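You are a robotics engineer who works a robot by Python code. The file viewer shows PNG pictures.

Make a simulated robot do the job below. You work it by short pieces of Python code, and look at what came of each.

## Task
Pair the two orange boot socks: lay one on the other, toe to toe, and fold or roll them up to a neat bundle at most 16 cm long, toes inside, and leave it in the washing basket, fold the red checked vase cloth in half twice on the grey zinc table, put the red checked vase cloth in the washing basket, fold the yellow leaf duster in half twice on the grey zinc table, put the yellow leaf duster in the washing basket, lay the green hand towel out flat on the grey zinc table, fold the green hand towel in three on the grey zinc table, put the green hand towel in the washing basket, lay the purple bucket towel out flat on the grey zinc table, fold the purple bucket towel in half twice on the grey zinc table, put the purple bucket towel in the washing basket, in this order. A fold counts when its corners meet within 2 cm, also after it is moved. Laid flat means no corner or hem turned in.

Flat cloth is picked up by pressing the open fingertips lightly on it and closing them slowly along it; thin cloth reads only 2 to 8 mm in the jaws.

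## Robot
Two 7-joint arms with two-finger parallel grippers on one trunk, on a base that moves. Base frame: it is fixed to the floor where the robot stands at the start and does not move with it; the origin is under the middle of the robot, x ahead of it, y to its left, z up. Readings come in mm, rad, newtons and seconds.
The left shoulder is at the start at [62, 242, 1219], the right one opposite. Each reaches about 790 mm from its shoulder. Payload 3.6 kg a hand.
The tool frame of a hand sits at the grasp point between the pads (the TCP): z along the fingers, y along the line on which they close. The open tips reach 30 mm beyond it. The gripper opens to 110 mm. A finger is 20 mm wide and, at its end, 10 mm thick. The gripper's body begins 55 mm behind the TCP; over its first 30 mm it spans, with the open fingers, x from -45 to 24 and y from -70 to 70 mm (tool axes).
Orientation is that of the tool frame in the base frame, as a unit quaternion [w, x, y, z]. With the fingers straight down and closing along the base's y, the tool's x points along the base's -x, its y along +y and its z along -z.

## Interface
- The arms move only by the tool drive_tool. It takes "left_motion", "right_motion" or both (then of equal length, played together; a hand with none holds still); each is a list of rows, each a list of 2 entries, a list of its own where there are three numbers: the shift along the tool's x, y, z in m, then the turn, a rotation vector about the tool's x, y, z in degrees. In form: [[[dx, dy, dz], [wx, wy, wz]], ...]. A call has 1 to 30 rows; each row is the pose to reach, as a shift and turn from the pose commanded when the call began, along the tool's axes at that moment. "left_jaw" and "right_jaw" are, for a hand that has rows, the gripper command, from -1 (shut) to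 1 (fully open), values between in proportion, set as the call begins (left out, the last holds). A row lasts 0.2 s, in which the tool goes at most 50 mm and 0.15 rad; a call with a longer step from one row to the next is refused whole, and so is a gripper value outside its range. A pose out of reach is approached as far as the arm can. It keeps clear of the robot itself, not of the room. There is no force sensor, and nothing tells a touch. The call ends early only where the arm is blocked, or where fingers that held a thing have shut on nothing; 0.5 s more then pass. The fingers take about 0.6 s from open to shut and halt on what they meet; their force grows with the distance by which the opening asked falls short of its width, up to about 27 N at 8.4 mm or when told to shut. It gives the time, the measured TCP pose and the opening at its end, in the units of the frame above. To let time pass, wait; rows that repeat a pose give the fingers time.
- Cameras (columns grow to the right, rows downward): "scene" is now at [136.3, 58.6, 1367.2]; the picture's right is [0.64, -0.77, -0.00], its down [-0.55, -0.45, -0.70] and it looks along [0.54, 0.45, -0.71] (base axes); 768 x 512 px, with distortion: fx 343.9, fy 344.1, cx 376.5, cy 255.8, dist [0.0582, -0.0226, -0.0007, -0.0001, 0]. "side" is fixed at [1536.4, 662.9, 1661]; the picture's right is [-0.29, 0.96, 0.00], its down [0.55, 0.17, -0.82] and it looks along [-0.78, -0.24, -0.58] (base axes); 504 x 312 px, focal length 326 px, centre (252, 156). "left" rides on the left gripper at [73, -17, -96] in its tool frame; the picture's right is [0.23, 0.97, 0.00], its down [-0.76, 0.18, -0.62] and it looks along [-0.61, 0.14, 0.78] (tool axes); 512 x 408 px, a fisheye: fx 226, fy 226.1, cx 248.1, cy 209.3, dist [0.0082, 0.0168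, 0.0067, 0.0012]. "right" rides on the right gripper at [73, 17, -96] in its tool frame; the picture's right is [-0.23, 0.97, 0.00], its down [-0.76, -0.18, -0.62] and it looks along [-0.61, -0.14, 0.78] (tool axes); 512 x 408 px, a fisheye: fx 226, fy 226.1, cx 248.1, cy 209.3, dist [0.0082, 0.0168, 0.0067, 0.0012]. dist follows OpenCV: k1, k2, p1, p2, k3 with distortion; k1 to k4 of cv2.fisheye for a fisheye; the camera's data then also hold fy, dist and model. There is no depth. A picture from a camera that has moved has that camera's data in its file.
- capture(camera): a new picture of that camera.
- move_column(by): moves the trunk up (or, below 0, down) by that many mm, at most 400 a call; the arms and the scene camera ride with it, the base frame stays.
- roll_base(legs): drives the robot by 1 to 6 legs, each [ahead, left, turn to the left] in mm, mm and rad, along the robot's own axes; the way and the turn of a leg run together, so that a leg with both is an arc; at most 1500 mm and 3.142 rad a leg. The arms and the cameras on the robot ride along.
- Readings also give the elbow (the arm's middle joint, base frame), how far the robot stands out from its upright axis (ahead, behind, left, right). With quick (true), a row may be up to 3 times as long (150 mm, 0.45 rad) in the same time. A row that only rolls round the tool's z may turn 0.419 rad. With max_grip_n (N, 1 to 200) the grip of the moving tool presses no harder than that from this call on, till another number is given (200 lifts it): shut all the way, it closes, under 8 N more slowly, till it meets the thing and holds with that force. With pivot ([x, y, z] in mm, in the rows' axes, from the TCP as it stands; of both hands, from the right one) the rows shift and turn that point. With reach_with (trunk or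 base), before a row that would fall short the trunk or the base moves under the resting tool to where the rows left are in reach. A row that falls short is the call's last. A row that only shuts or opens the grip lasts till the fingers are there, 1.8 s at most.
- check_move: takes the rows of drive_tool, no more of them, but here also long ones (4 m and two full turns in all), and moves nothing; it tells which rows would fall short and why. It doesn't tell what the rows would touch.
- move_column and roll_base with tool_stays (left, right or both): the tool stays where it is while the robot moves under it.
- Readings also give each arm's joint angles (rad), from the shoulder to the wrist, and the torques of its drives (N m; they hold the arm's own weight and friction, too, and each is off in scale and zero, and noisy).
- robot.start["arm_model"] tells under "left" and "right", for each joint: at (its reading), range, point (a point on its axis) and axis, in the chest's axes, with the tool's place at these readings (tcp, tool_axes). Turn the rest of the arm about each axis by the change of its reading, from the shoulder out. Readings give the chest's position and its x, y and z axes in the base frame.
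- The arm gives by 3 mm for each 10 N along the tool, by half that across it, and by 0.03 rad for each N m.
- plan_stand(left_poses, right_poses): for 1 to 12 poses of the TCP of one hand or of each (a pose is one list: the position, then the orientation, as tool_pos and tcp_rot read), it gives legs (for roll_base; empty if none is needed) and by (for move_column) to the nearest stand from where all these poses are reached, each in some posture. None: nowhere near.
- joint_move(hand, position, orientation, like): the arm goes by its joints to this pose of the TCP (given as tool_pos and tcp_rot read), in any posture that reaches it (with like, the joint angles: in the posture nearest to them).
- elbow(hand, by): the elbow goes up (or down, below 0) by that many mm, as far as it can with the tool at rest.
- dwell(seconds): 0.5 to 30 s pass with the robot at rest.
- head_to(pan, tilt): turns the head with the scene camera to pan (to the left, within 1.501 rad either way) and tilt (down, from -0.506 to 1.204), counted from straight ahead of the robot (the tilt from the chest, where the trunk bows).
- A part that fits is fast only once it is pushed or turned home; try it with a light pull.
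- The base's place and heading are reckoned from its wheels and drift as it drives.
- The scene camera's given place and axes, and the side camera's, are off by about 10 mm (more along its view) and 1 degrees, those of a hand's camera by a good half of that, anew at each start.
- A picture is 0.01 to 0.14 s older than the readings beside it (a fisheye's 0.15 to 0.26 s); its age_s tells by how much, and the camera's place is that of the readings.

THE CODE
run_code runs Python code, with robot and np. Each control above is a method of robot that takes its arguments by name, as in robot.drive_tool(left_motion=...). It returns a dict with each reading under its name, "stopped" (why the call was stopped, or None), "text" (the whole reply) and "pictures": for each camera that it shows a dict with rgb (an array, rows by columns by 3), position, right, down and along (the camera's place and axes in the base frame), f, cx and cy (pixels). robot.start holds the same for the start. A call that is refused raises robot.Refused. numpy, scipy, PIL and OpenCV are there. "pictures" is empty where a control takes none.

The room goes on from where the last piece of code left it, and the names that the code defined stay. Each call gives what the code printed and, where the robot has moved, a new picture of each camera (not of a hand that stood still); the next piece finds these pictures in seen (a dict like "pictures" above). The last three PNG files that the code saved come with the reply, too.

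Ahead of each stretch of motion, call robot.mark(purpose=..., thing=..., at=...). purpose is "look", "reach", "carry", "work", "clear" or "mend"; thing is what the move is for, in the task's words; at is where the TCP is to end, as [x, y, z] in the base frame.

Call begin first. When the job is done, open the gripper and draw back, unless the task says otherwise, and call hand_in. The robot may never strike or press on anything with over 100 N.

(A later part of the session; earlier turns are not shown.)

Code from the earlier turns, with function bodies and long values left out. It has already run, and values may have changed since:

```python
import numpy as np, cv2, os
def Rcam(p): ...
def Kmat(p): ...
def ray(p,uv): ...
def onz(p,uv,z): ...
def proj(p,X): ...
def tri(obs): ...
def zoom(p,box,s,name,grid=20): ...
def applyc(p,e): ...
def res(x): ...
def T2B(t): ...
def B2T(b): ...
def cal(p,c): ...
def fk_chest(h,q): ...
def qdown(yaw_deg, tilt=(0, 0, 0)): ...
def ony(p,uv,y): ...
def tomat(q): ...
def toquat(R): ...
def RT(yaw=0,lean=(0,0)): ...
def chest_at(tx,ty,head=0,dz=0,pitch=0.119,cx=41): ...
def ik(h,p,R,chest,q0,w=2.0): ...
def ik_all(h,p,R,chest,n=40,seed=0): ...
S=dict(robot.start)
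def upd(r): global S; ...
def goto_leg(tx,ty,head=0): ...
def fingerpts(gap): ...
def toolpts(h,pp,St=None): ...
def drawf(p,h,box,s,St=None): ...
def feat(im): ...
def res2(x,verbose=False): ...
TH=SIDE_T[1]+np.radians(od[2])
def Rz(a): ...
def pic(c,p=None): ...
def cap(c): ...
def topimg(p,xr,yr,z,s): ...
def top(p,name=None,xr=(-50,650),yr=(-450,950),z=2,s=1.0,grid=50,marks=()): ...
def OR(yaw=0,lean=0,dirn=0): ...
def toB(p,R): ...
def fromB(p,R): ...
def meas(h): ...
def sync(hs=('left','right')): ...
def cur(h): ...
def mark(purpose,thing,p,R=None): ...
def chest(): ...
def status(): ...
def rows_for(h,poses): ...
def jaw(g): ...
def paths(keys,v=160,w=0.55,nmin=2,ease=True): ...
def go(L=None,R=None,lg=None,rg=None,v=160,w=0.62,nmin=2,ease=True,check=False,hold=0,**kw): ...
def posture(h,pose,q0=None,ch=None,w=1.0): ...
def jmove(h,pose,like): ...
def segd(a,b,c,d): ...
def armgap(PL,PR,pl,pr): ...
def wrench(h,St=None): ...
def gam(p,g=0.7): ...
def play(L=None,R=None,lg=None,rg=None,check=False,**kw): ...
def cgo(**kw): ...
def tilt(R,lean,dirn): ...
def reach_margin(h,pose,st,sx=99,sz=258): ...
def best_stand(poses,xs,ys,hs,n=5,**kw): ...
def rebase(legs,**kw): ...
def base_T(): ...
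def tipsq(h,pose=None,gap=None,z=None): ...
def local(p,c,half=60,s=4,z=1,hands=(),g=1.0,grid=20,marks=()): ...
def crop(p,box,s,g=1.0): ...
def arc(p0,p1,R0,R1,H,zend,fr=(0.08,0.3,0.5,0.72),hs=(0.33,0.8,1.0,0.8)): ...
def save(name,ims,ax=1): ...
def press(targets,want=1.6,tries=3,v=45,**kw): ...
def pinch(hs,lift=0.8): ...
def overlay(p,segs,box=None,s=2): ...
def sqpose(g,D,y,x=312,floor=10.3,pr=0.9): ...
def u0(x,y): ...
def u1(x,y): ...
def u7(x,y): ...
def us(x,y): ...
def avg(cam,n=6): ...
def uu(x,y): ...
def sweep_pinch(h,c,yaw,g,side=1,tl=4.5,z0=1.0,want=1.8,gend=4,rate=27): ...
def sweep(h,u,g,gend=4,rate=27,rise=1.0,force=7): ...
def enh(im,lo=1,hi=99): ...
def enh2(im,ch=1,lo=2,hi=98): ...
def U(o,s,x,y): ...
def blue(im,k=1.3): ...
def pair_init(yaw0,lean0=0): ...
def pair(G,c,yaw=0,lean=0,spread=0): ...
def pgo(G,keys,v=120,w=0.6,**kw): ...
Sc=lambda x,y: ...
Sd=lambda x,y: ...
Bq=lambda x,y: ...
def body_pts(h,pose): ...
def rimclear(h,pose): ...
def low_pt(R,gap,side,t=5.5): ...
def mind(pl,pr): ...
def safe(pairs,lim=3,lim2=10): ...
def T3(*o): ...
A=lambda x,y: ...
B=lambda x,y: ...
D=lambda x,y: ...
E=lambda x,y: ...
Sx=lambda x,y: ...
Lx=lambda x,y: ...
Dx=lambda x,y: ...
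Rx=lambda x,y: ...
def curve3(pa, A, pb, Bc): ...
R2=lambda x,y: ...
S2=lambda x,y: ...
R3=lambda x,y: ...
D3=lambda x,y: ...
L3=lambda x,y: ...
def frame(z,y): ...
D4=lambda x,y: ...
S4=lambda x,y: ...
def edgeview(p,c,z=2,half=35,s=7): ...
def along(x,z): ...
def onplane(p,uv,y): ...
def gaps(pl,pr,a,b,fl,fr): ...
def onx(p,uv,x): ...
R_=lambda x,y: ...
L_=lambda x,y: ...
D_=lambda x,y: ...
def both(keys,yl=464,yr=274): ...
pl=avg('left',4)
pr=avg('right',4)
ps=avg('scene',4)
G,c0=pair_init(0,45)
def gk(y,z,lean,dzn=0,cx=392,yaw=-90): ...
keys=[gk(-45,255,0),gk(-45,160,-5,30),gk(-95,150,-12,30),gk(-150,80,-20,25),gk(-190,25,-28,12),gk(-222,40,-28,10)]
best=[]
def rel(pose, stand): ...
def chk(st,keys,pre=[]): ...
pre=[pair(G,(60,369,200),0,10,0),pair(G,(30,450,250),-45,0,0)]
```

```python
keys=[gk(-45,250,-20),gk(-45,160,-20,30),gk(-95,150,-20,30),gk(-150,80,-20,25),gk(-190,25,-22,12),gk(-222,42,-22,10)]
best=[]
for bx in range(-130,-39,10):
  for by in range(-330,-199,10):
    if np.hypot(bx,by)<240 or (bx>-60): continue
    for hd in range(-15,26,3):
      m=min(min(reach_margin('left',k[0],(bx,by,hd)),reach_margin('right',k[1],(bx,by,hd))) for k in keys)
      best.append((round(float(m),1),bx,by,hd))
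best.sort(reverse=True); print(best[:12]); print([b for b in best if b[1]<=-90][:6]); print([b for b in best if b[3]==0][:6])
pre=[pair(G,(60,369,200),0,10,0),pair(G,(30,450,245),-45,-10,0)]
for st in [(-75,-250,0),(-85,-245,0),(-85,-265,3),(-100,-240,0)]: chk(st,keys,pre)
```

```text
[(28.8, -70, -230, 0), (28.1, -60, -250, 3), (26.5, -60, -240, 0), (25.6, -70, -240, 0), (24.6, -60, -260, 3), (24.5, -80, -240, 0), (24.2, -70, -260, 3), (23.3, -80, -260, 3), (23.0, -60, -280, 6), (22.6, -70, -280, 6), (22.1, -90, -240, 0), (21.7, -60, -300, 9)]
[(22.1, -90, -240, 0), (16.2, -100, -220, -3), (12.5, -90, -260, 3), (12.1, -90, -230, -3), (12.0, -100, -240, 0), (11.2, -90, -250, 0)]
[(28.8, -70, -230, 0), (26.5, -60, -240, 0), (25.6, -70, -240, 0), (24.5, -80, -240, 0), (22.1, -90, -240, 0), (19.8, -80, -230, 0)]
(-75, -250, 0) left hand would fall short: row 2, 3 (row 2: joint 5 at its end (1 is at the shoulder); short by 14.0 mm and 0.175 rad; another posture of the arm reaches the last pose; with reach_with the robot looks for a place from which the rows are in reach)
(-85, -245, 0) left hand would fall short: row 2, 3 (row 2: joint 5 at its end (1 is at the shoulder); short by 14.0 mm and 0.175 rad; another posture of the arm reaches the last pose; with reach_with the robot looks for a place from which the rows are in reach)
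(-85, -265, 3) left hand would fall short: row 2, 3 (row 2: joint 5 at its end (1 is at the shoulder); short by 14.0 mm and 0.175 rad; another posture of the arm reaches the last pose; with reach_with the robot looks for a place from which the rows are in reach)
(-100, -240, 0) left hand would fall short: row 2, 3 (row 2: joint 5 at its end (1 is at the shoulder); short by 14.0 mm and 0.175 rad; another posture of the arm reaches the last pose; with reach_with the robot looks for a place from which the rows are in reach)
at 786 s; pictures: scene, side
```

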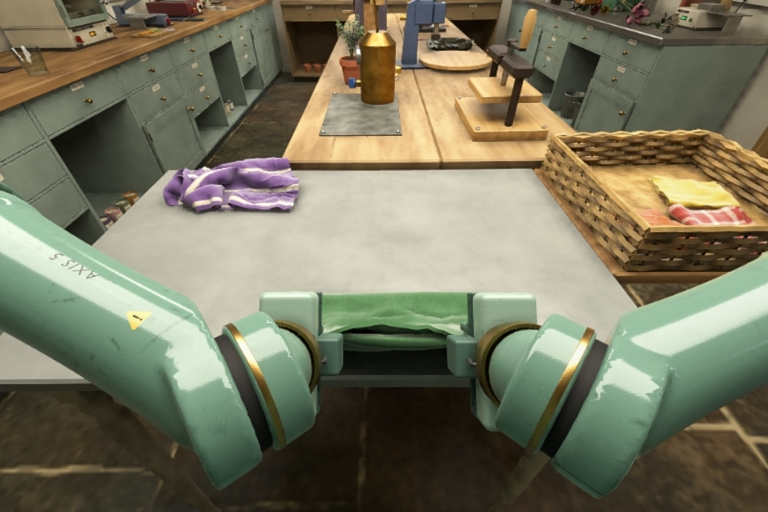

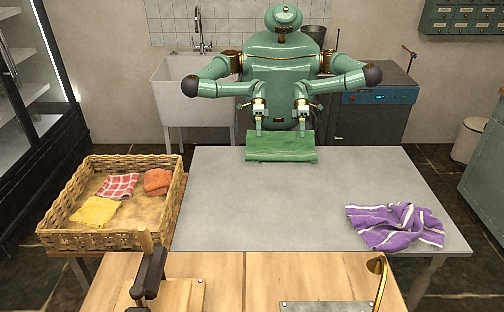

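```python
def gk2(y,z,ll,lr,dzn=0,cx=392,yaw=-90):
    l=pair(G,(cx,y,z),yaw,ll,0)[0]; r=pair(G,(cx,y,z),yaw,lr,0)[1]; return l,(r[0]+[0,0,dzn],r[1])
keys=[gk2(-45,250,0,-20),gk2(-45,160,-8,-20,30),gk2(-95,150,-12,-20,30),gk2(-150,80,-18,-22,25),gk2(-190,25,-22,-25,12),gk2(-222,42,-22,-25,10)]
pre=[pair(G,(60,369,200),0,10,0),gk2(470,248,4,-6,0,30,-45)]
for st in [(-75,-250,0),(-85,-240,0),(-85,-265,3),(-100,-235,0),(-85,-225,0)]: chk(st,keys,pre)
```

```text
(-75, -250, 0) every row is in reach
(-85, -240, 0) every row is in reach
(-85, -265, 3) every row is in reach
(-100, -235, 0) every row is in reach
(-85, -225, 0) every row is in reach
at 786 s; pictures: scene, side
```

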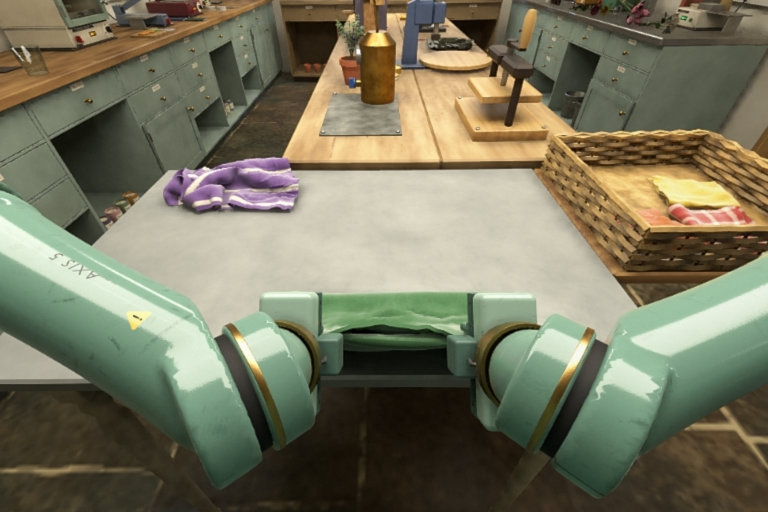

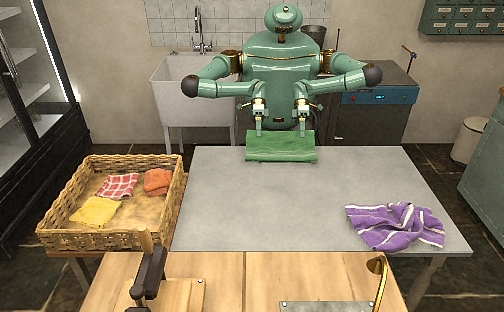

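```python
ST=(-88,-240,0)
k0=gk2(-55,258,2,-16); k0=(rel(k0[0],ST),rel(k0[1],ST))
path=[pair(G,(62,369,125),0,22,0),pair(G,(85,375,195),0,10,0),gk2(465,245,4,-4,0,55,-45),k0]
cgo(L=[p[0] for p in path],R=[p[1] for p in path],v=130,w=0.55)
status()
pl=avg('left',4);pr=avg('right',4); ps=avg('scene',4); pd=avg('side',6)
save('a.png',[crop(pl,(150,40,400,260),3.3,0.6),crop(pr,(110,30,360,250),3.3,0.6)],1)
save('b.png',[crop(ps,(0,60,400,460),2,0.7),crop(pd,(240,50,380,190),6,0.7)],1)
```

```text
left tip [119.3 570.6 258.6] err [-1.9 -0.4  0.6] rot [0.4 0.2 0.1] gap 7.3 q [ 2.16  0.47 -1.46  1.19  2.8  -2.49 -1.37] tau [15.4  0.1  3.6 -3.  -0.9 -0.3  0. ] el [-90. 742. 368.]
right tip [-68.3 570.  257.2] err [ 0.5  0.3 -0.8] rot [-0.4 -0.6 -0.2] gap 8.8 q [ 2.38 -0.17 -1.52  1.31  2.65 -1.66  2.03] tau [11.   3.   8.7 -1.5  1.5  1.1  0. ] el [-105.  226.  429.]
at 792 s; pictures: scene, right, left, side, a.png, b.png
```

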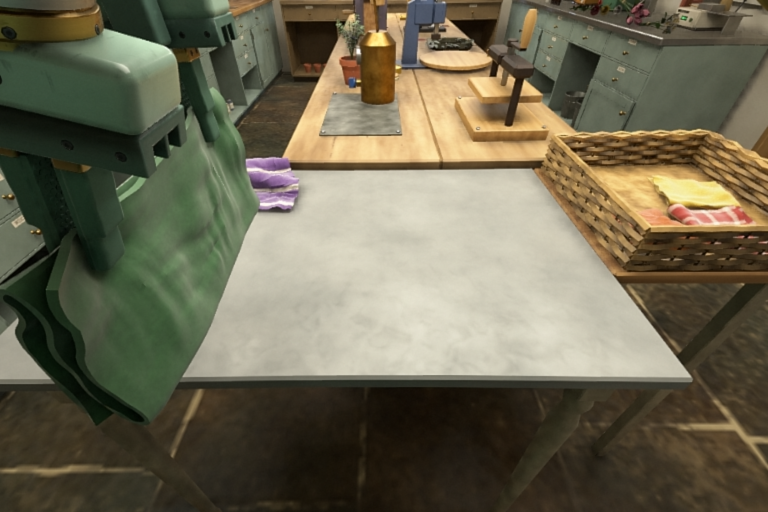

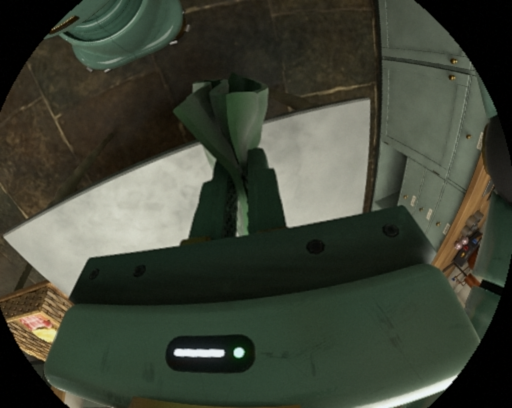

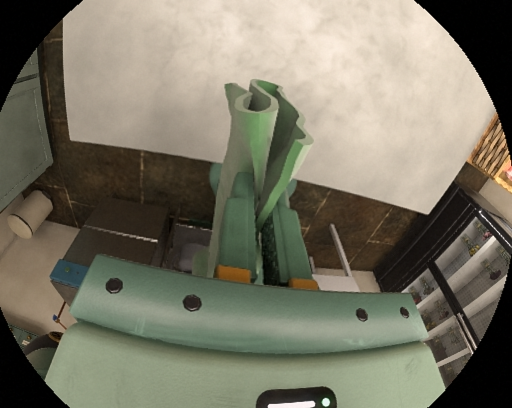

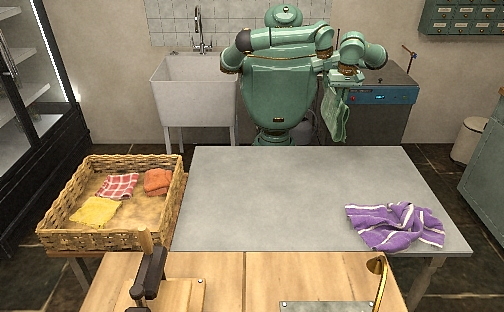

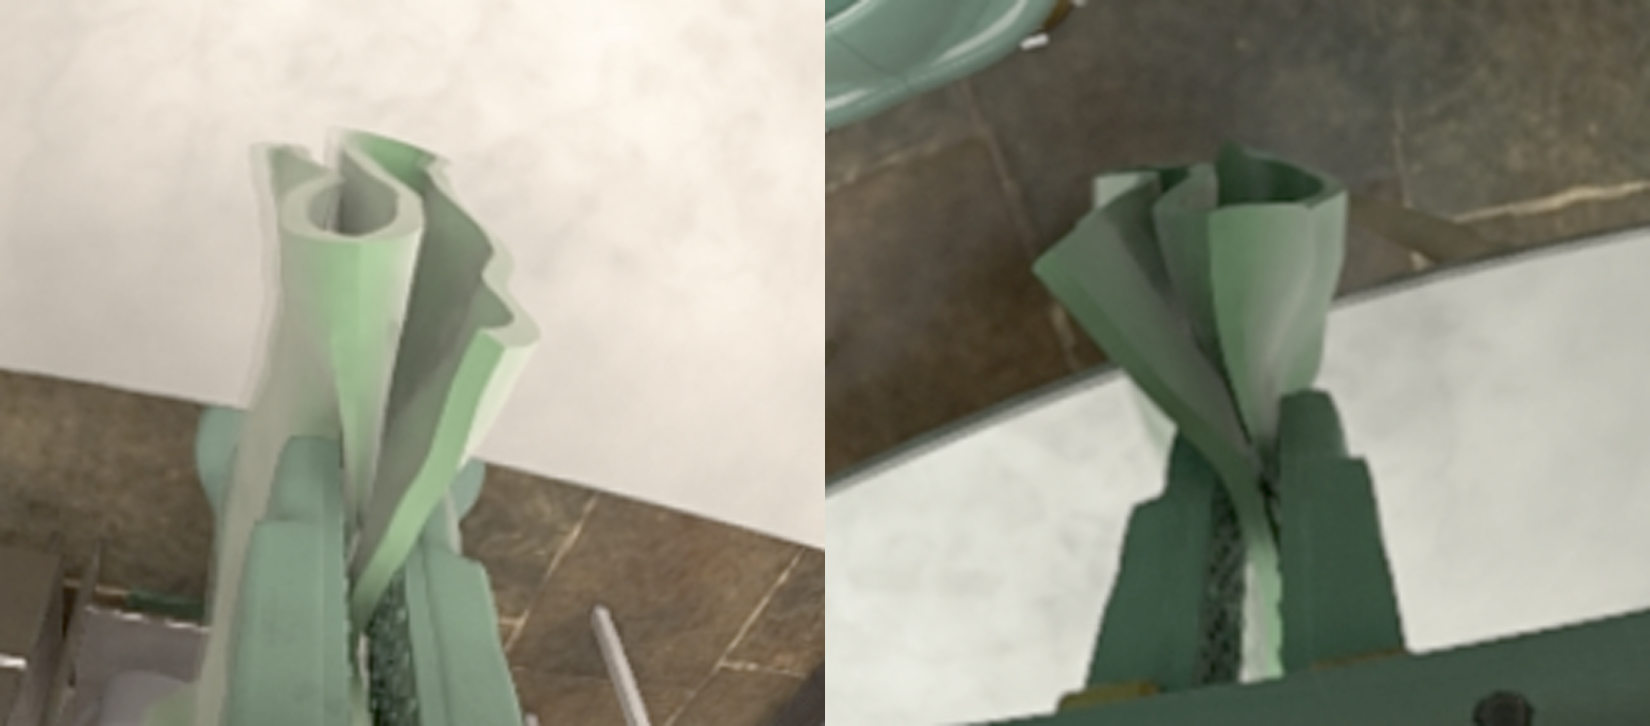

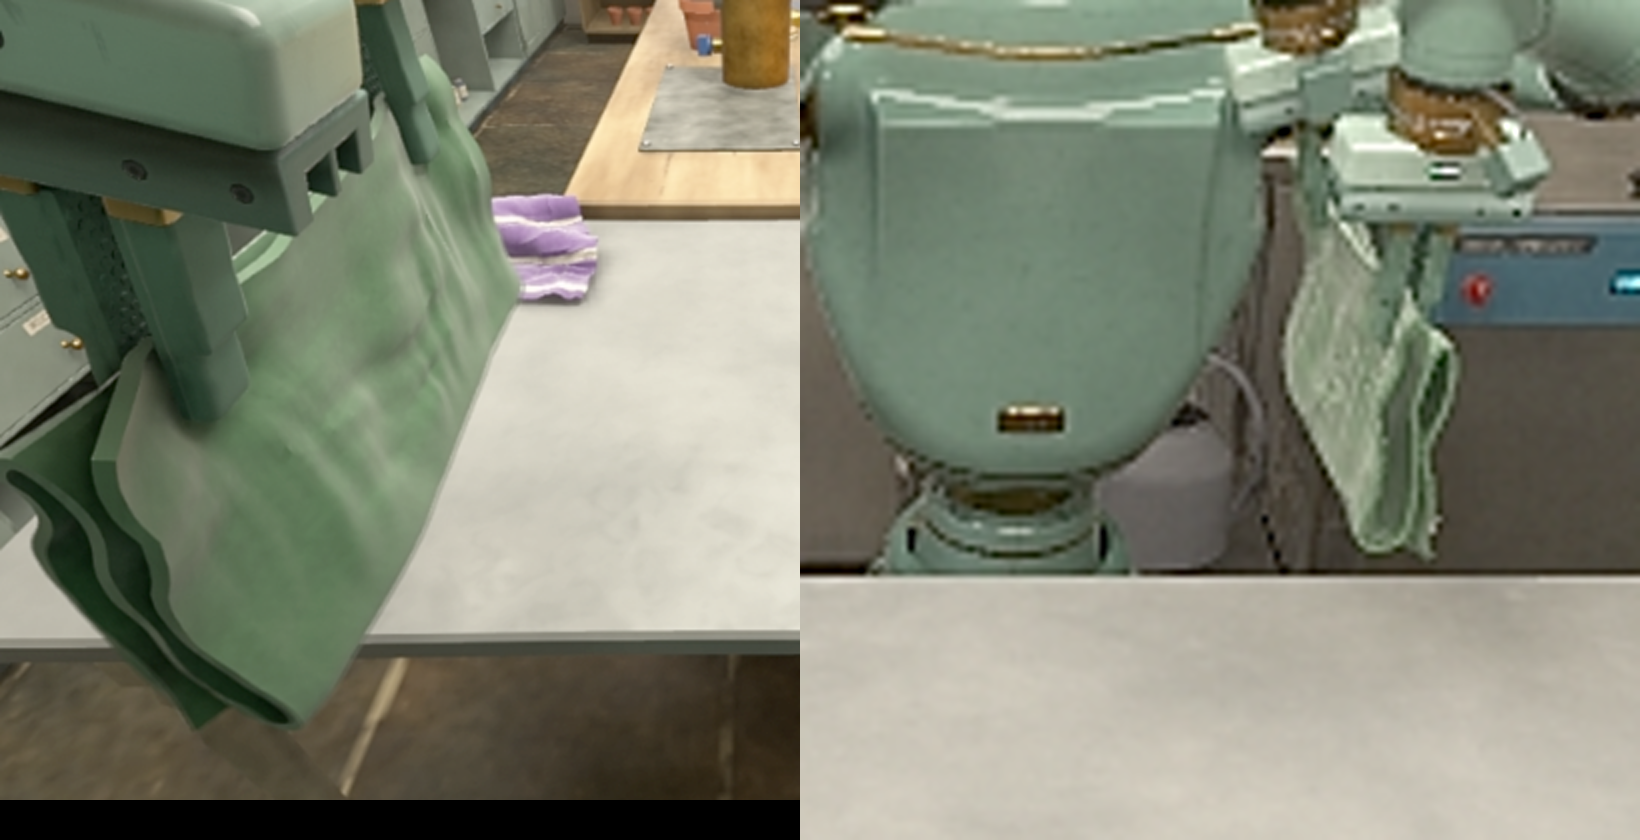

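```python
a=T3((pl,U((150,40),3.3,252,146)),(pd,U((240,50),6,628,557))); b=T3((pl,U((150,40),3.3,385,133)),(pd,U((240,50),6,580,552)))
print(a,b)
n1=T3((pr,U((110,30),3.3,1230-825,143)),(ps,U((0,60),2,197,727))); n2=T3((pr,U((110,30),3.3,1098-825,177)),(ps,U((0,60),2,300,724)))
print(n1,n2)
low=min(a[0][2],b[0][2],n1[0][2],n2[0][2]); print('low',low)
def legs_to(pts):
    x,y,h=S['robot x, y, heading']; out=[]; 
    for tx,ty,hd in pts:
        g=T2B([tx,ty,0])[:2]-[x,y]; th=TH+np.radians(hd)-h
        d=np.array([np.cos(h)*g[0]+np.sin(h)*g[1],-np.sin(h)*g[0]+np.cos(h)*g[1]])
        if abs(th)>1e-3:
            V=np.array([[np.sin(th),-(1-np.cos(th))],[1-np.cos(th),np.sin(th)]])/th; d=np.linalg.solve(V,d)
        out.append([float(d[0]),float(d[1]),float(th)]); x,y=T2B([tx,ty,0])[:2]; h+=th
    return out
print(legs_to([(-240,-190,0),(-90,-242,0)]))
```

```text
(array([158. , 604.8, 116.4]), array([1.2, 1.2])) (array([175. , 566.6, 132. ]), array([2.9, 2.9]))
(array([-114.8,  604.6,  121.8]), array([0.1, 0.1])) (array([-117.6,  559.1,  130.6]), array([0.6, 0.6]))
low 116.4
[[210.4352836268597, -572.8139753273836, -0.007373119153345986], [150.0, -51.99999999999995, 0.0]]
at 792 s; pictures: none, as the robot has not moved
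```

```python
print(S['t'],base_T())
r=rebase(legs_to([(-240,-190,0),(-92,-244,0)]))
print(base_T()); status()
pl=avg('left',4);pr=avg('right',4); ps=avg('scene',4); pd=avg('side',6)
save('a.png',[crop(ps,(100,100,660,460),3,0.8)],1)
save('b.png',[crop(pd,(10,60,230,270),5,0.8)],1)
```

```text
790.9 [-452.5  382.     0.4]
[ -85.7 -243.7    0. ]
left tip [485.7 -60.2 257.9] err [0. 0. 0.] rot [0. 0. 0.] gap 7.3 q [ 2.16  0.47 -1.46  1.19  2.8  -2.49 -1.37] tau [15.   0.3  4.2 -2.3 -0.9 -0.3 -0.1] el [277. 114. 368.]
right tip [298.  -58.9 257.2] err [0. 0. 0.] rot [0. 0. 0.] gap 8.8 q [ 2.38 -0.17 -1.52  1.32  2.65 -1.66  2.03] tau [11.2  2.4  8.7 -1.6  1.5  0.9  0.1] el [ 258. -402.  429.]
at 800 s; pictures: scene, right, left, side, a.png, b.png
```

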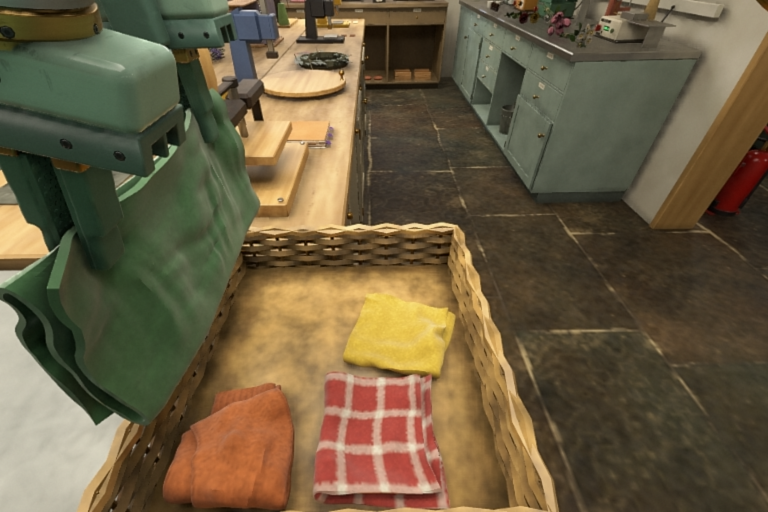

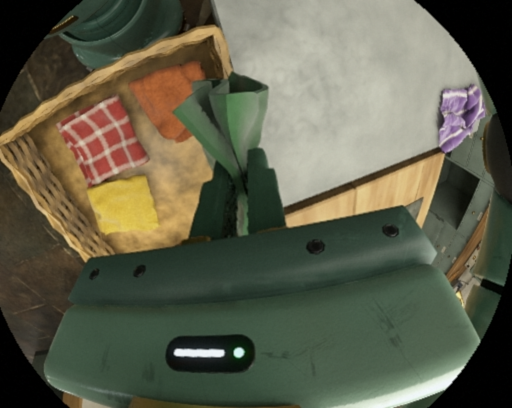

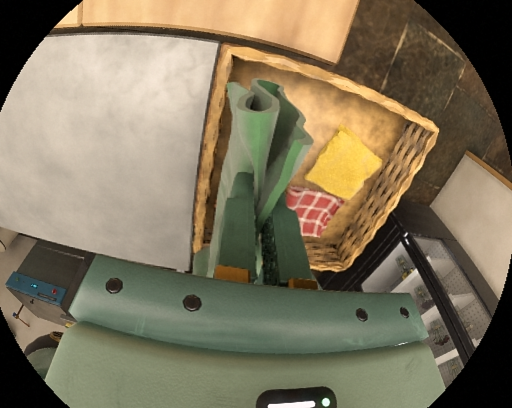

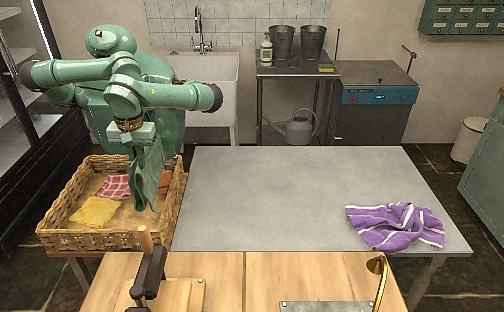

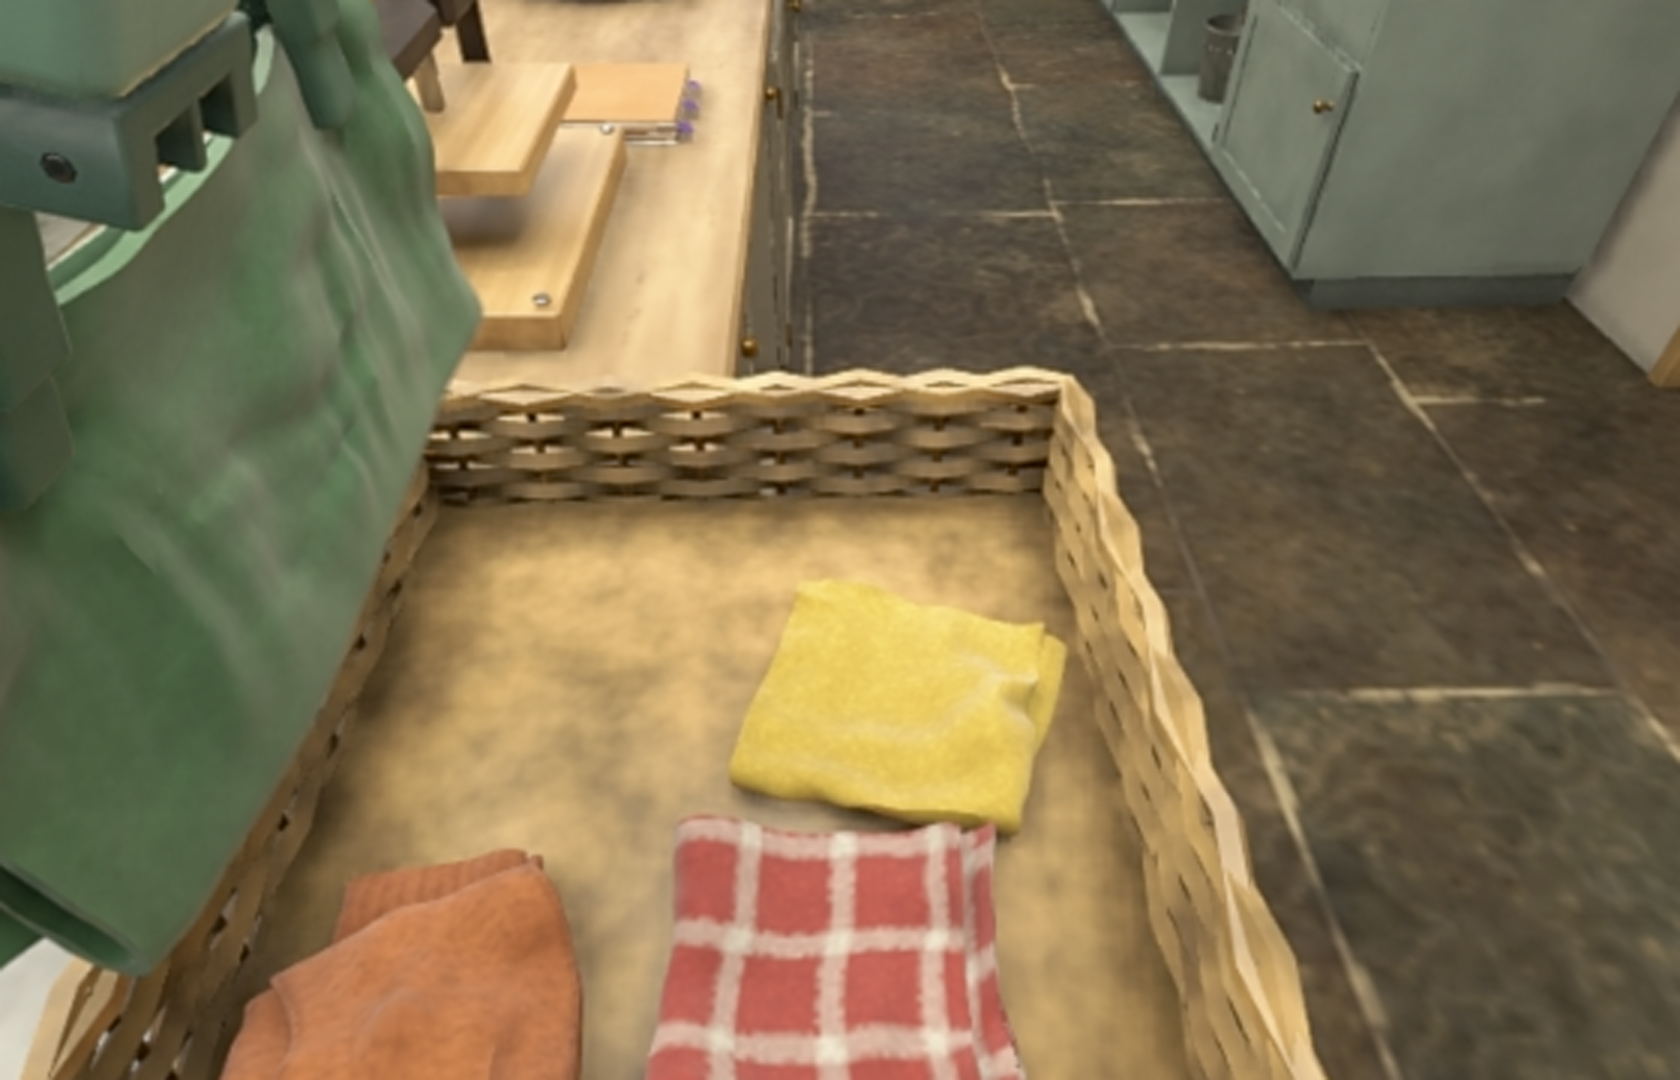

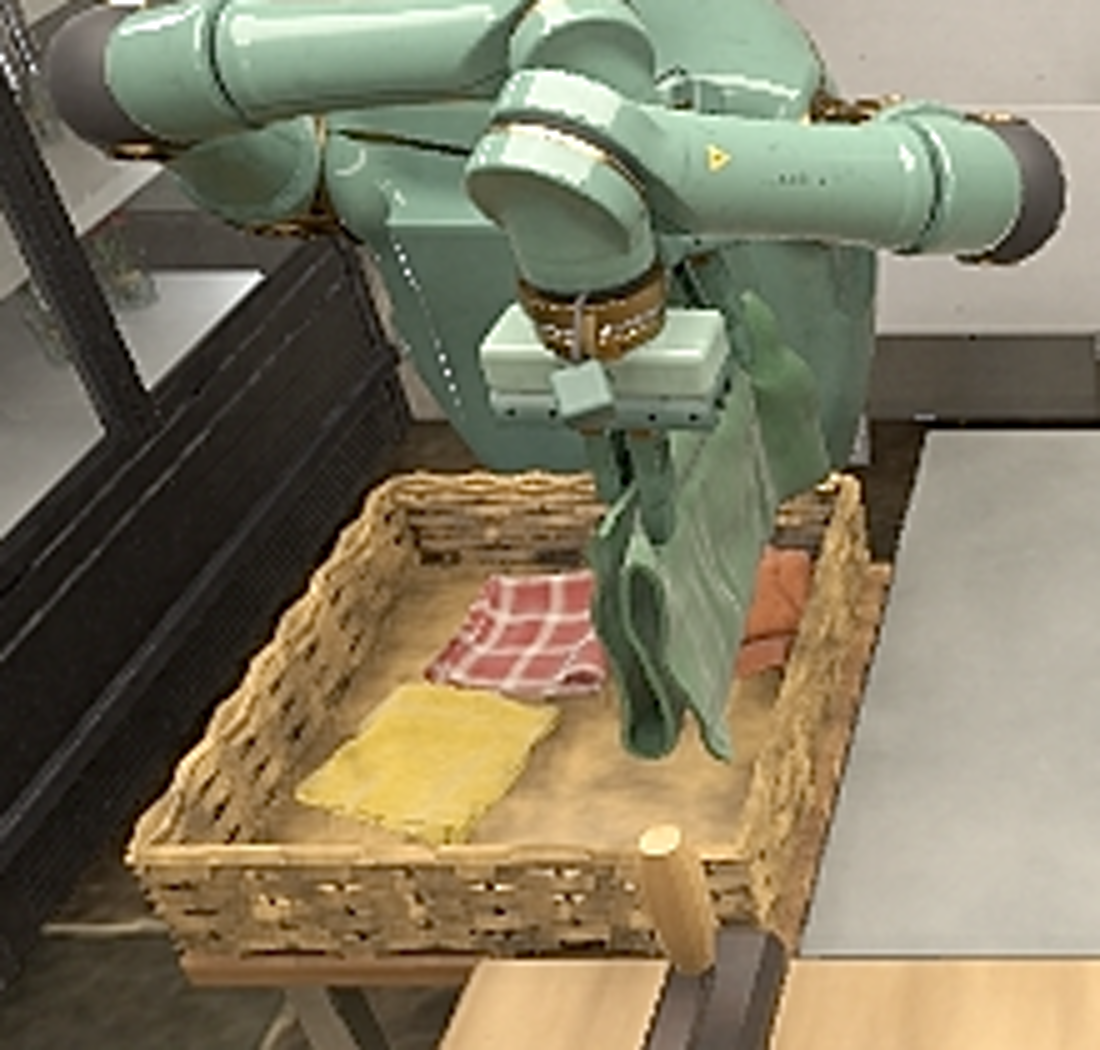

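```python
save('a.png',[top(ps,xr=(180,600),yr=(-400,20),z=12,s=2,grid=50),top(pl,xr=(180,600),yr=(-400,20),z=12,s=2,grid=50)],1)
save('b.png',[top(pr,xr=(180,600),yr=(-400,20),z=12,s=2,grid=50),top(pl,xr=(180,600),yr=(-400,20),z=92,s=2,grid=50)],1)
print('far flap',T3((pl,(226.5,84)),(pd,U((10,60),5,728,760))),'far b',T3((pl,(262,81)),(pd,U((10,60),5,648,757))))
print('near flap',T3((pr,(233,73)),(ps,(98,423))),'near b',T3((pr,(193,83)),(ps,(149,422))))
save('c.png',[crop(pr,(110,40,250,160),6,0.7),crop(ps,(150,370,310,512),5.2,0.8)],1)
```

```text
far flap (array([524.4, -29.2, 112.9]), array([1.9, 1.9])) far b (array([538.7, -66.7, 129.7]), array([3.7, 3.7]))
near flap (array([252.7, -22. , 120. ]), array([0.1, 0.1])) near b (array([249. , -67.8, 129.1]), array([0.9, 0.9]))
at 800 s; pictures: a.png, b.png, c.png
```

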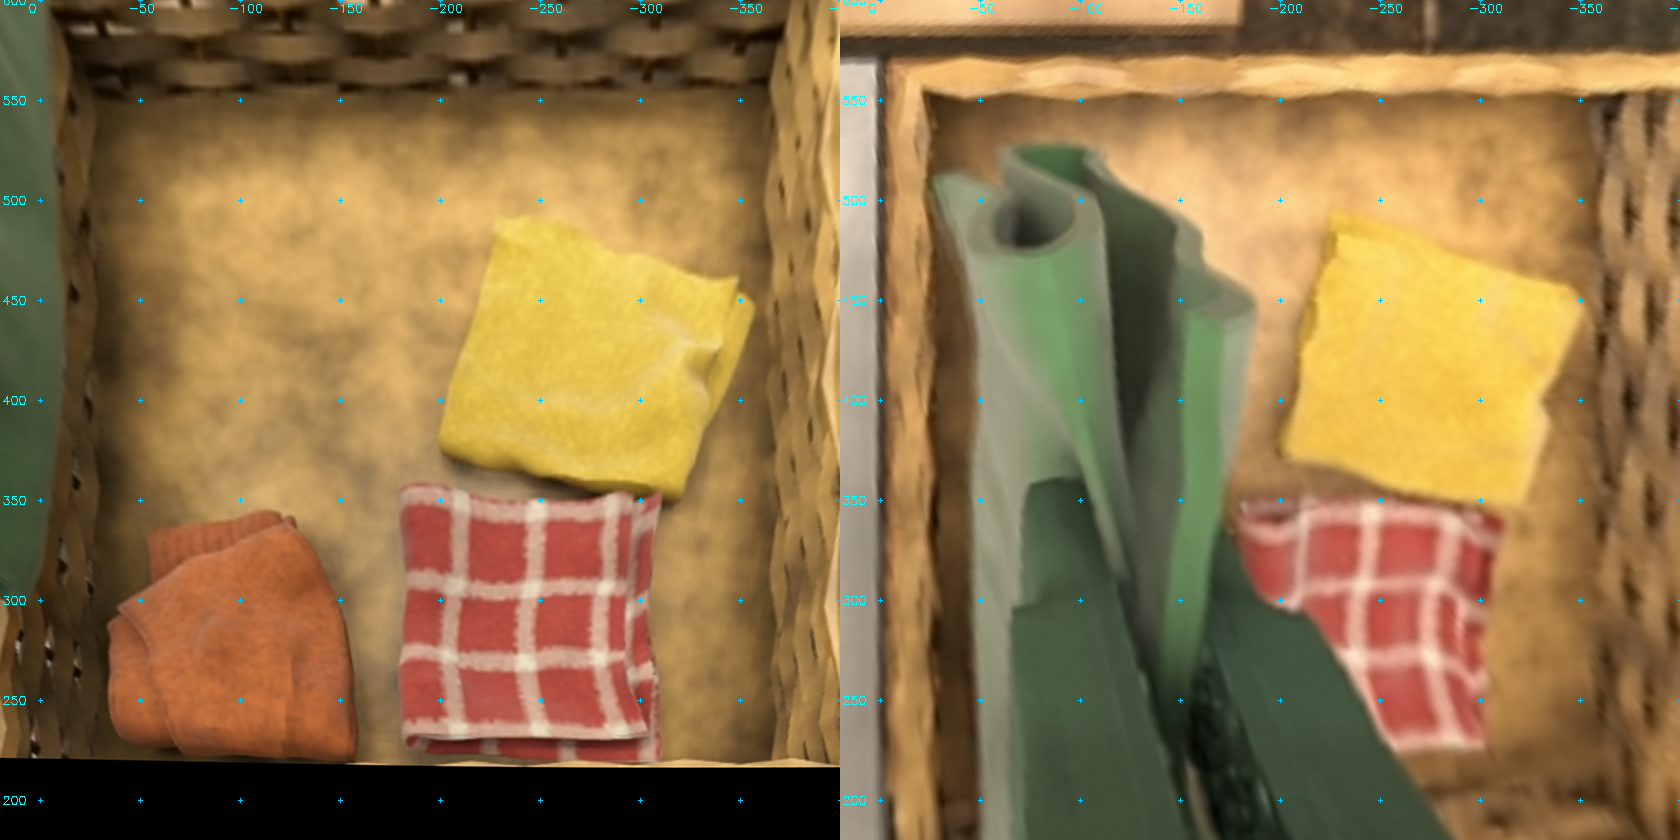

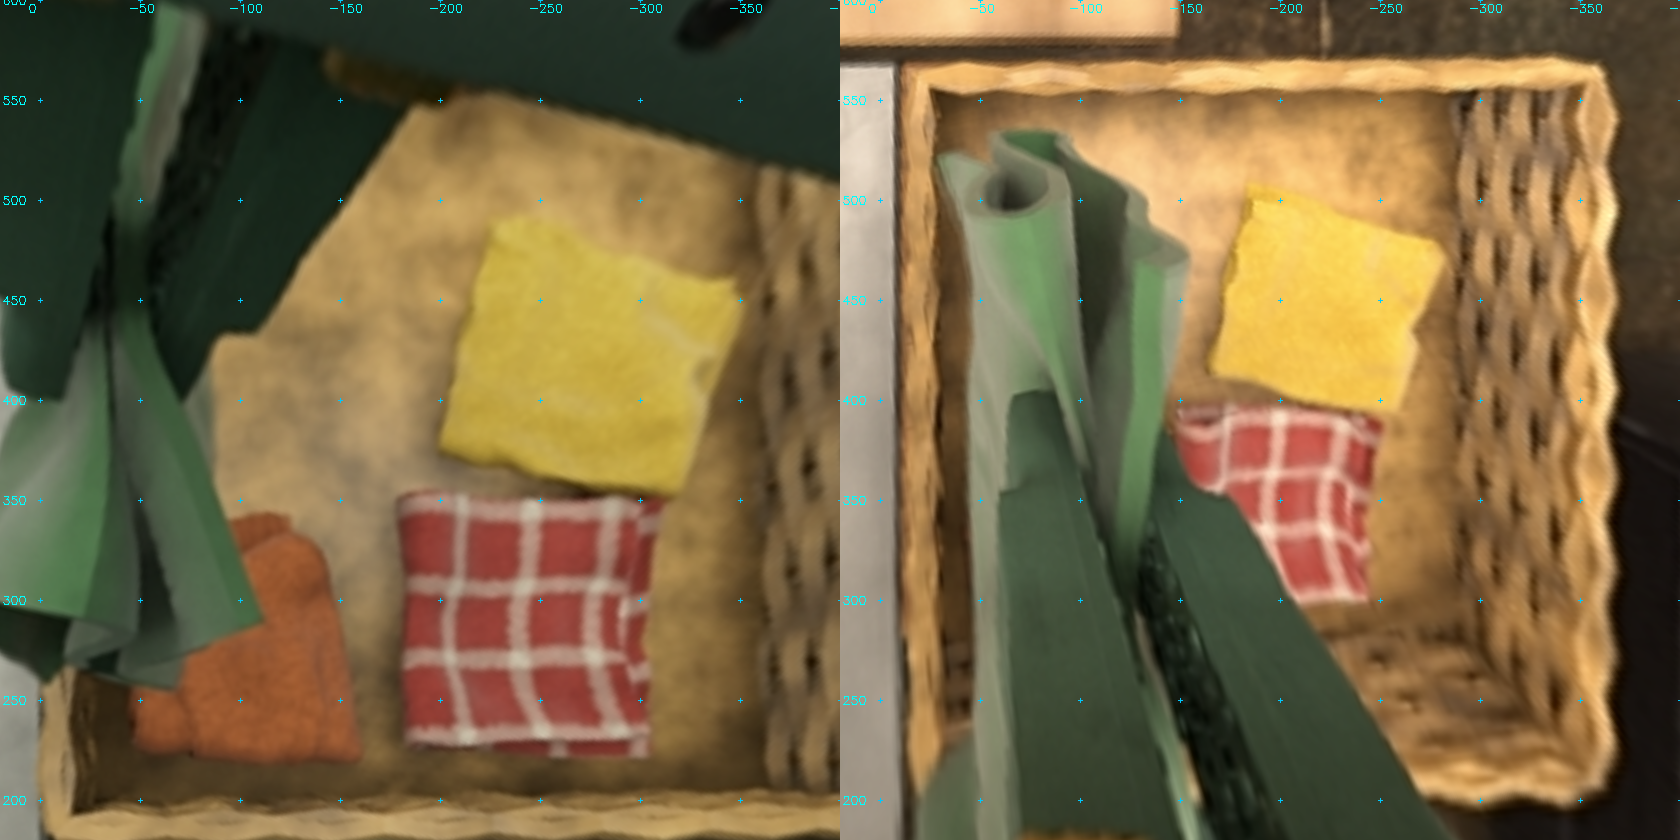

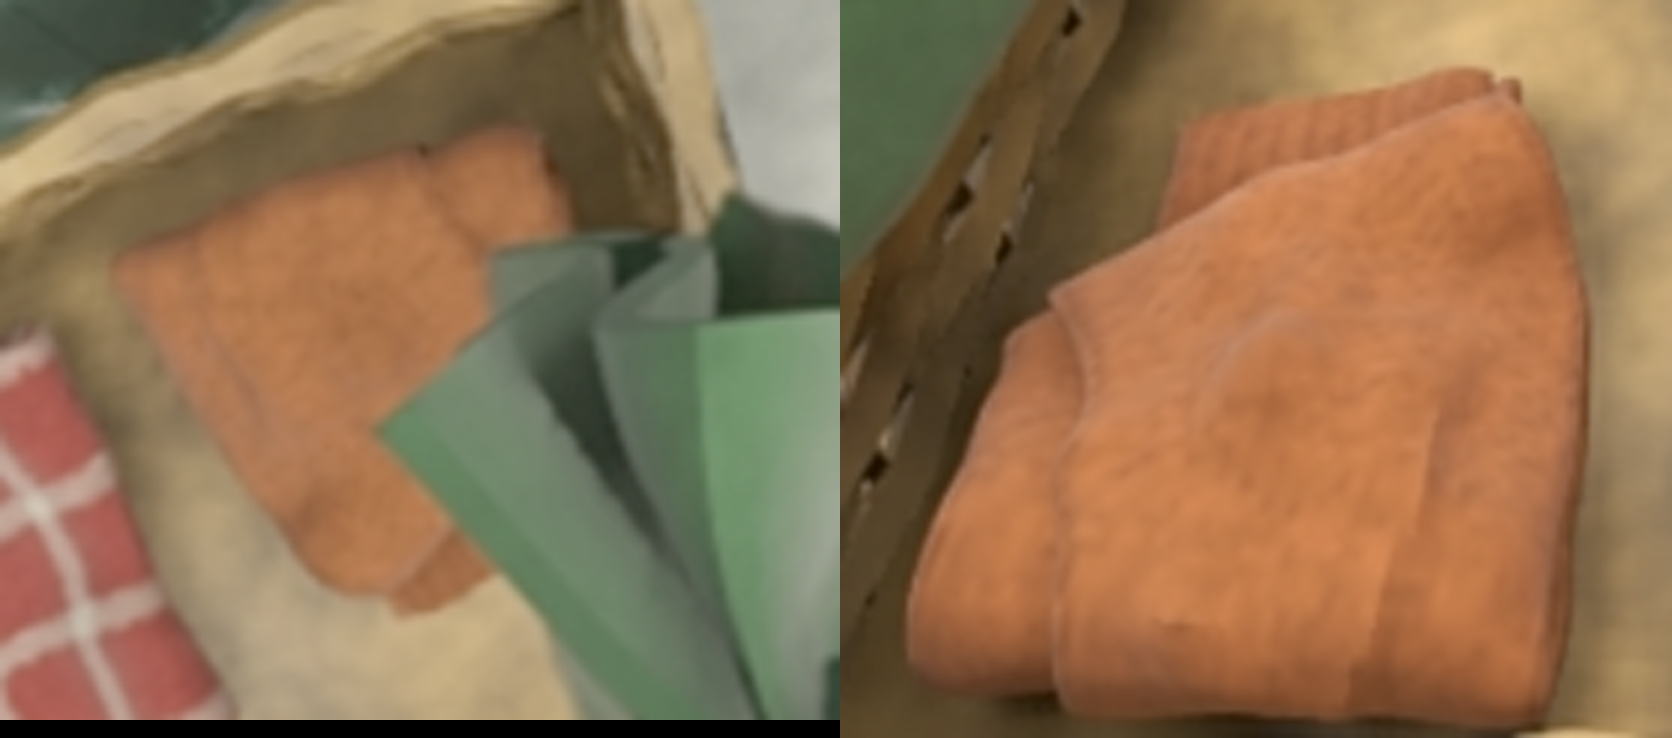

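```python
Pr=lambda x,y:U((110,40),6,x,y); Ps=lambda x,y:U((150,370),5.2,x-840,y)
print(T3((pr,Pr(425,152)),(ps,Ps(1058,690))))
print(T3((pr,Pr(118,265)),(ps,Ps(1545,705))))
print(T3((pr,Pr(385,590)),(ps,Ps(1510,97))))
print(T3((pr,Pr(520,128)),(ps,Ps(915,670))))
print(T3((pr,Pr(205,320)),(ps,Ps(1425,500))))
```

```text
(array([223.8, -74.7,  24.8]), array([0.6, 0.6]))
(array([ 221.7, -157.5,   15.5]), array([0.1, 0.1]))
(array([ 334. , -125.6,   15. ]), array([2., 2.]))
(array([225.7, -51.3,  30.2]), array([0.5, 0.5]))
(array([ 243.7, -136.7,   45.7]), array([0.6, 0.6]))
at 800 s; pictures: none, as the robot has not moved
```

```python
def gk3(y,z,ll,lr,dzn=20,dyn=0):
    l,r=gk2(y,z,ll,lr,dzn); return l,(r[0]+[0,dyn,0],r[1])
k1=[gk3(-74,246,0,-16,4,-3),gk3(-74,212,-3,-17,12,-4),gk3(-60,152,-6,-19,20,-2),gk3(-61,135,-7,-19,22,-2)]
k2=[gk3(-130,125,-13,-20,22),gk3(-160,104,-17,-21,22),gk3(-184,84,-19,-22,20,2)]
k3=[gk3(-207,56,-21,-24,16,5),gk3(-220,26,-22,-25,10,8),gk3(-250,42,-22,-25,8,8)]
print(safe(k1+k2+k3))
K=k1+k2+k3
print(go(L=[k[0] for k in K],R=[k[1] for k in K],check=True))
mark('carry','green hand towel',k3[1][0][0],k3[1][0][1])
K=k1+k2
cgo(L=[k[0] for k in K],R=[k[1] for k in K],v=100)
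status()
pl=avg('left',4);pr=avg('right',4); ps=avg('scene',4); pd=avg('side',6)
save('a.png',[crop(pl,(100,40,400,260),2.8,0.7),crop(pr,(150,30,450,250),2.8,0.7)],1)
save('b.png',[top(pl,xr=(440,580),yr=(-260,0),z=16,s=3.2,grid=20),top(pr,xr=(200,340),yr=(-260,0),z=40,s=3.2,grid=20)],1)
```

```text
[(238, 331), (263, 356)] [(None, 314), (261, 354)] 100
[(206, 294), (229, 322)] [(None, 287), (235, 328)] 100
[(147, 230), (168, 261)] [(180, 232), (181, 274)] 100
[(132, 212), (151, 244)] [(165, 217), (166, 259)] 100
[(None, 193), (138, 231)] [(None, 205), (156, 249)] 100
[(None, 167), (115, 208)] [(None, 182), (134, 227)] 100
[(None, 144), (93, 186)] [(None, 159), (111, 204)] 100
[(None, 112), (64, 157)] [(None, 124), (77, 170)] 100
[(None, 81), (33, 126)] [(None, 86), (41, 134)] 100
[(46, 97), (49, 142)] [(None, 100), (55, 148)] 100
True
every row is in reach
left tip [ 484.4 -184.1   85. ] err [-2.6 -0.1  1. ] rot [-0.1  0.4 -0. ] gap 7.3 q [ 1.89  0.03 -1.62  1.09  2.42 -2.37 -1.22] tau [16.   2.6  3.6 -2.  -1.4 -0.7  0. ] el [318. -20. 290.]
right tip [ 299.  -181.7  104.6] err [2.  0.3 0.6] rot [-0.4 -0.4 -0.3] gap 8.8 q [ 2.09  0.3  -1.69  2.03  2.1  -1.23  2.05] tau [11.5 -1.4  8.2  0.2  1.1  1.   0. ] el [ 302. -550.  346.]
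at 804 s; pictures: scene, right, left, side, a.png, b.png
```

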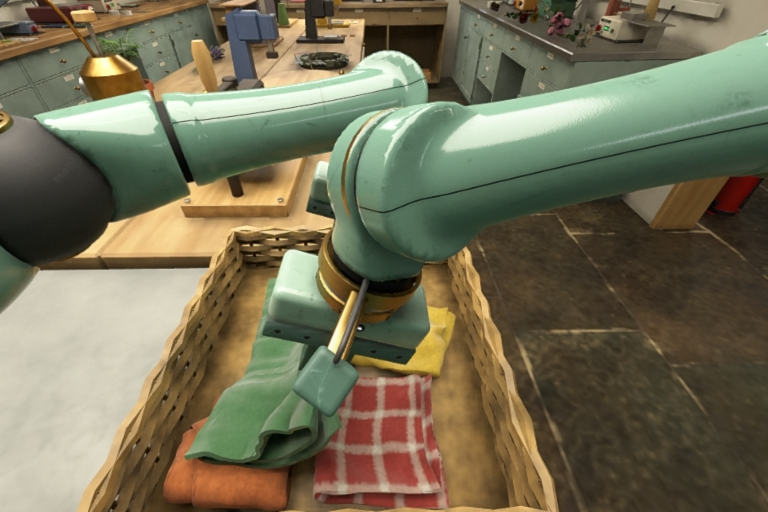

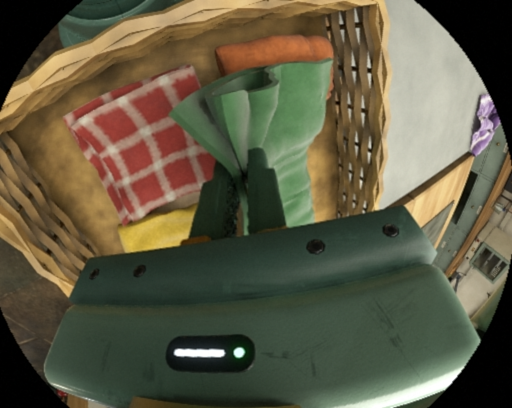

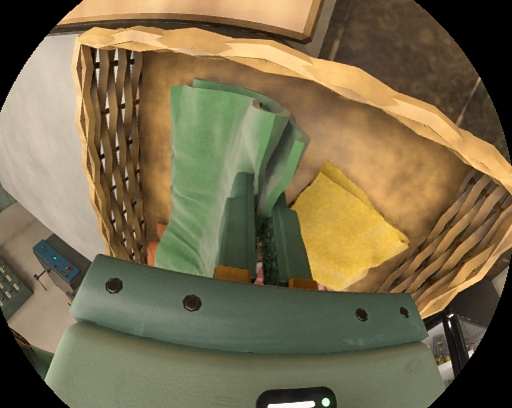

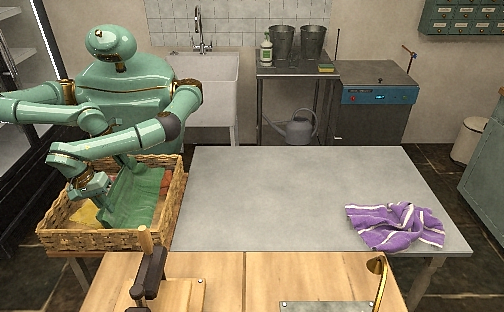

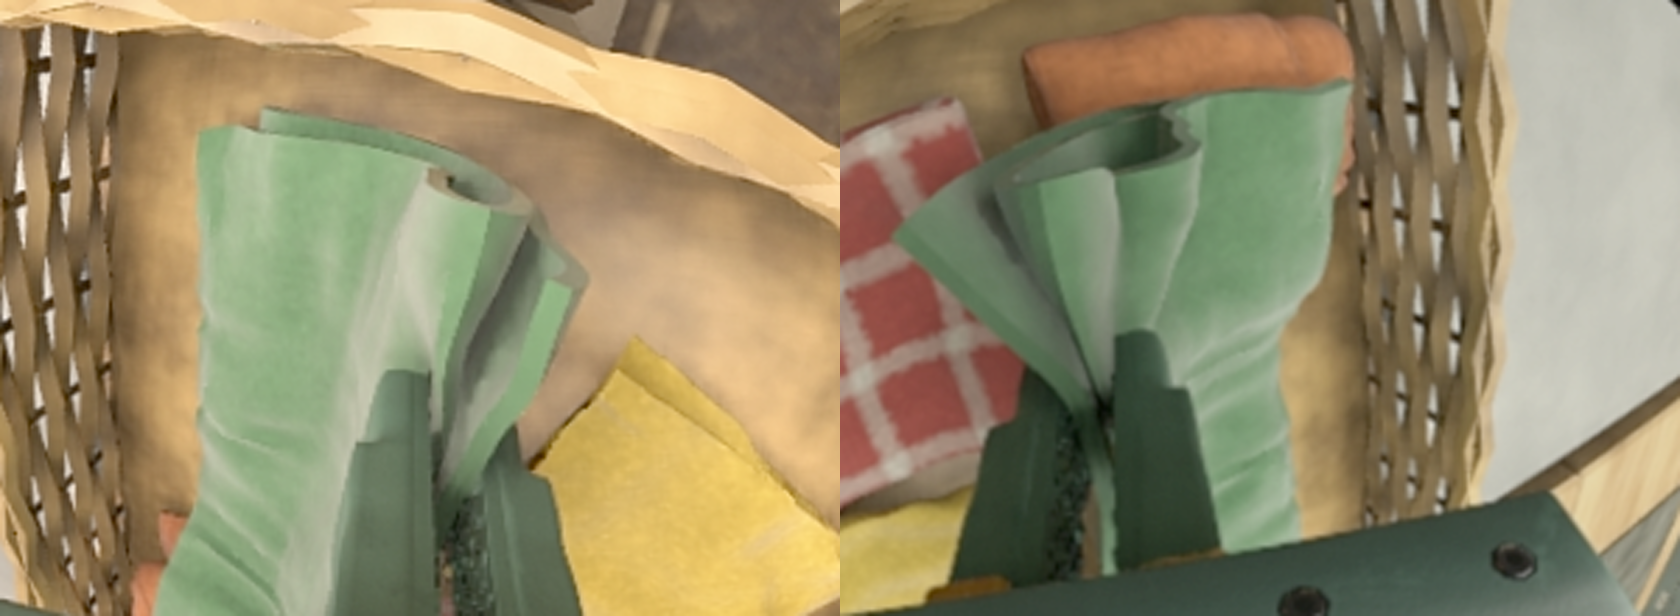

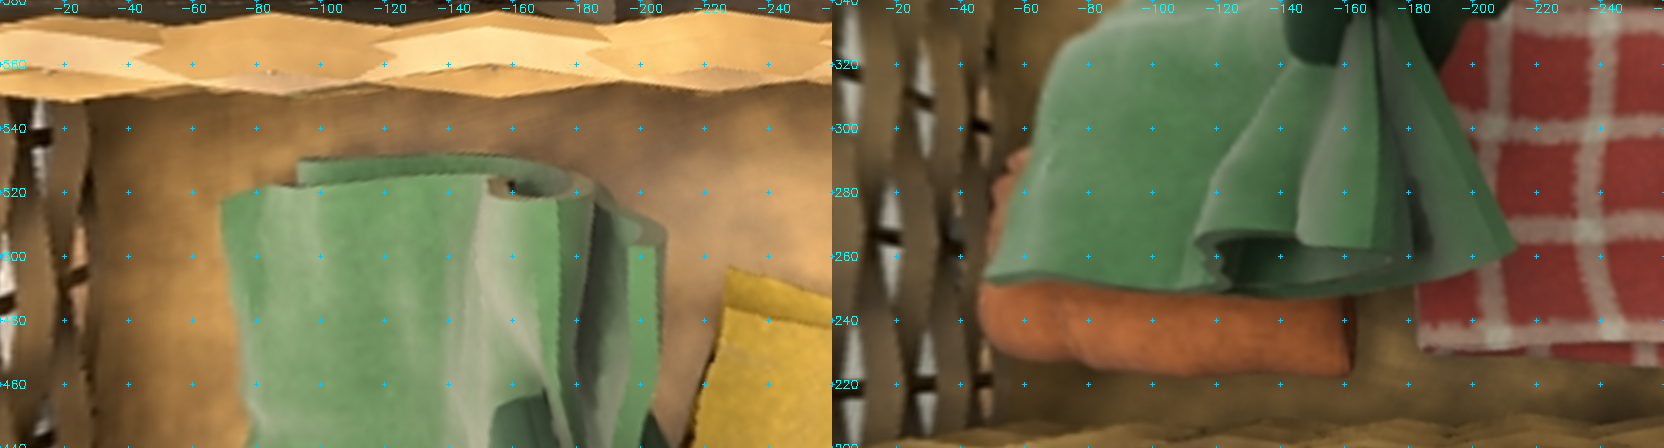

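```python
ps=avg('scene',10); pd=avg('side',12)
save('a.png',[crop(ps,(155,370,365,500),8,0.6)],1)
save('b.png',[crop(pd,(85,165,185,240),10,0.7),crop(pl,(160,65,240,130),8,0.7)],1)
```

```text
at 804 s; pictures: a.png, b.png
```

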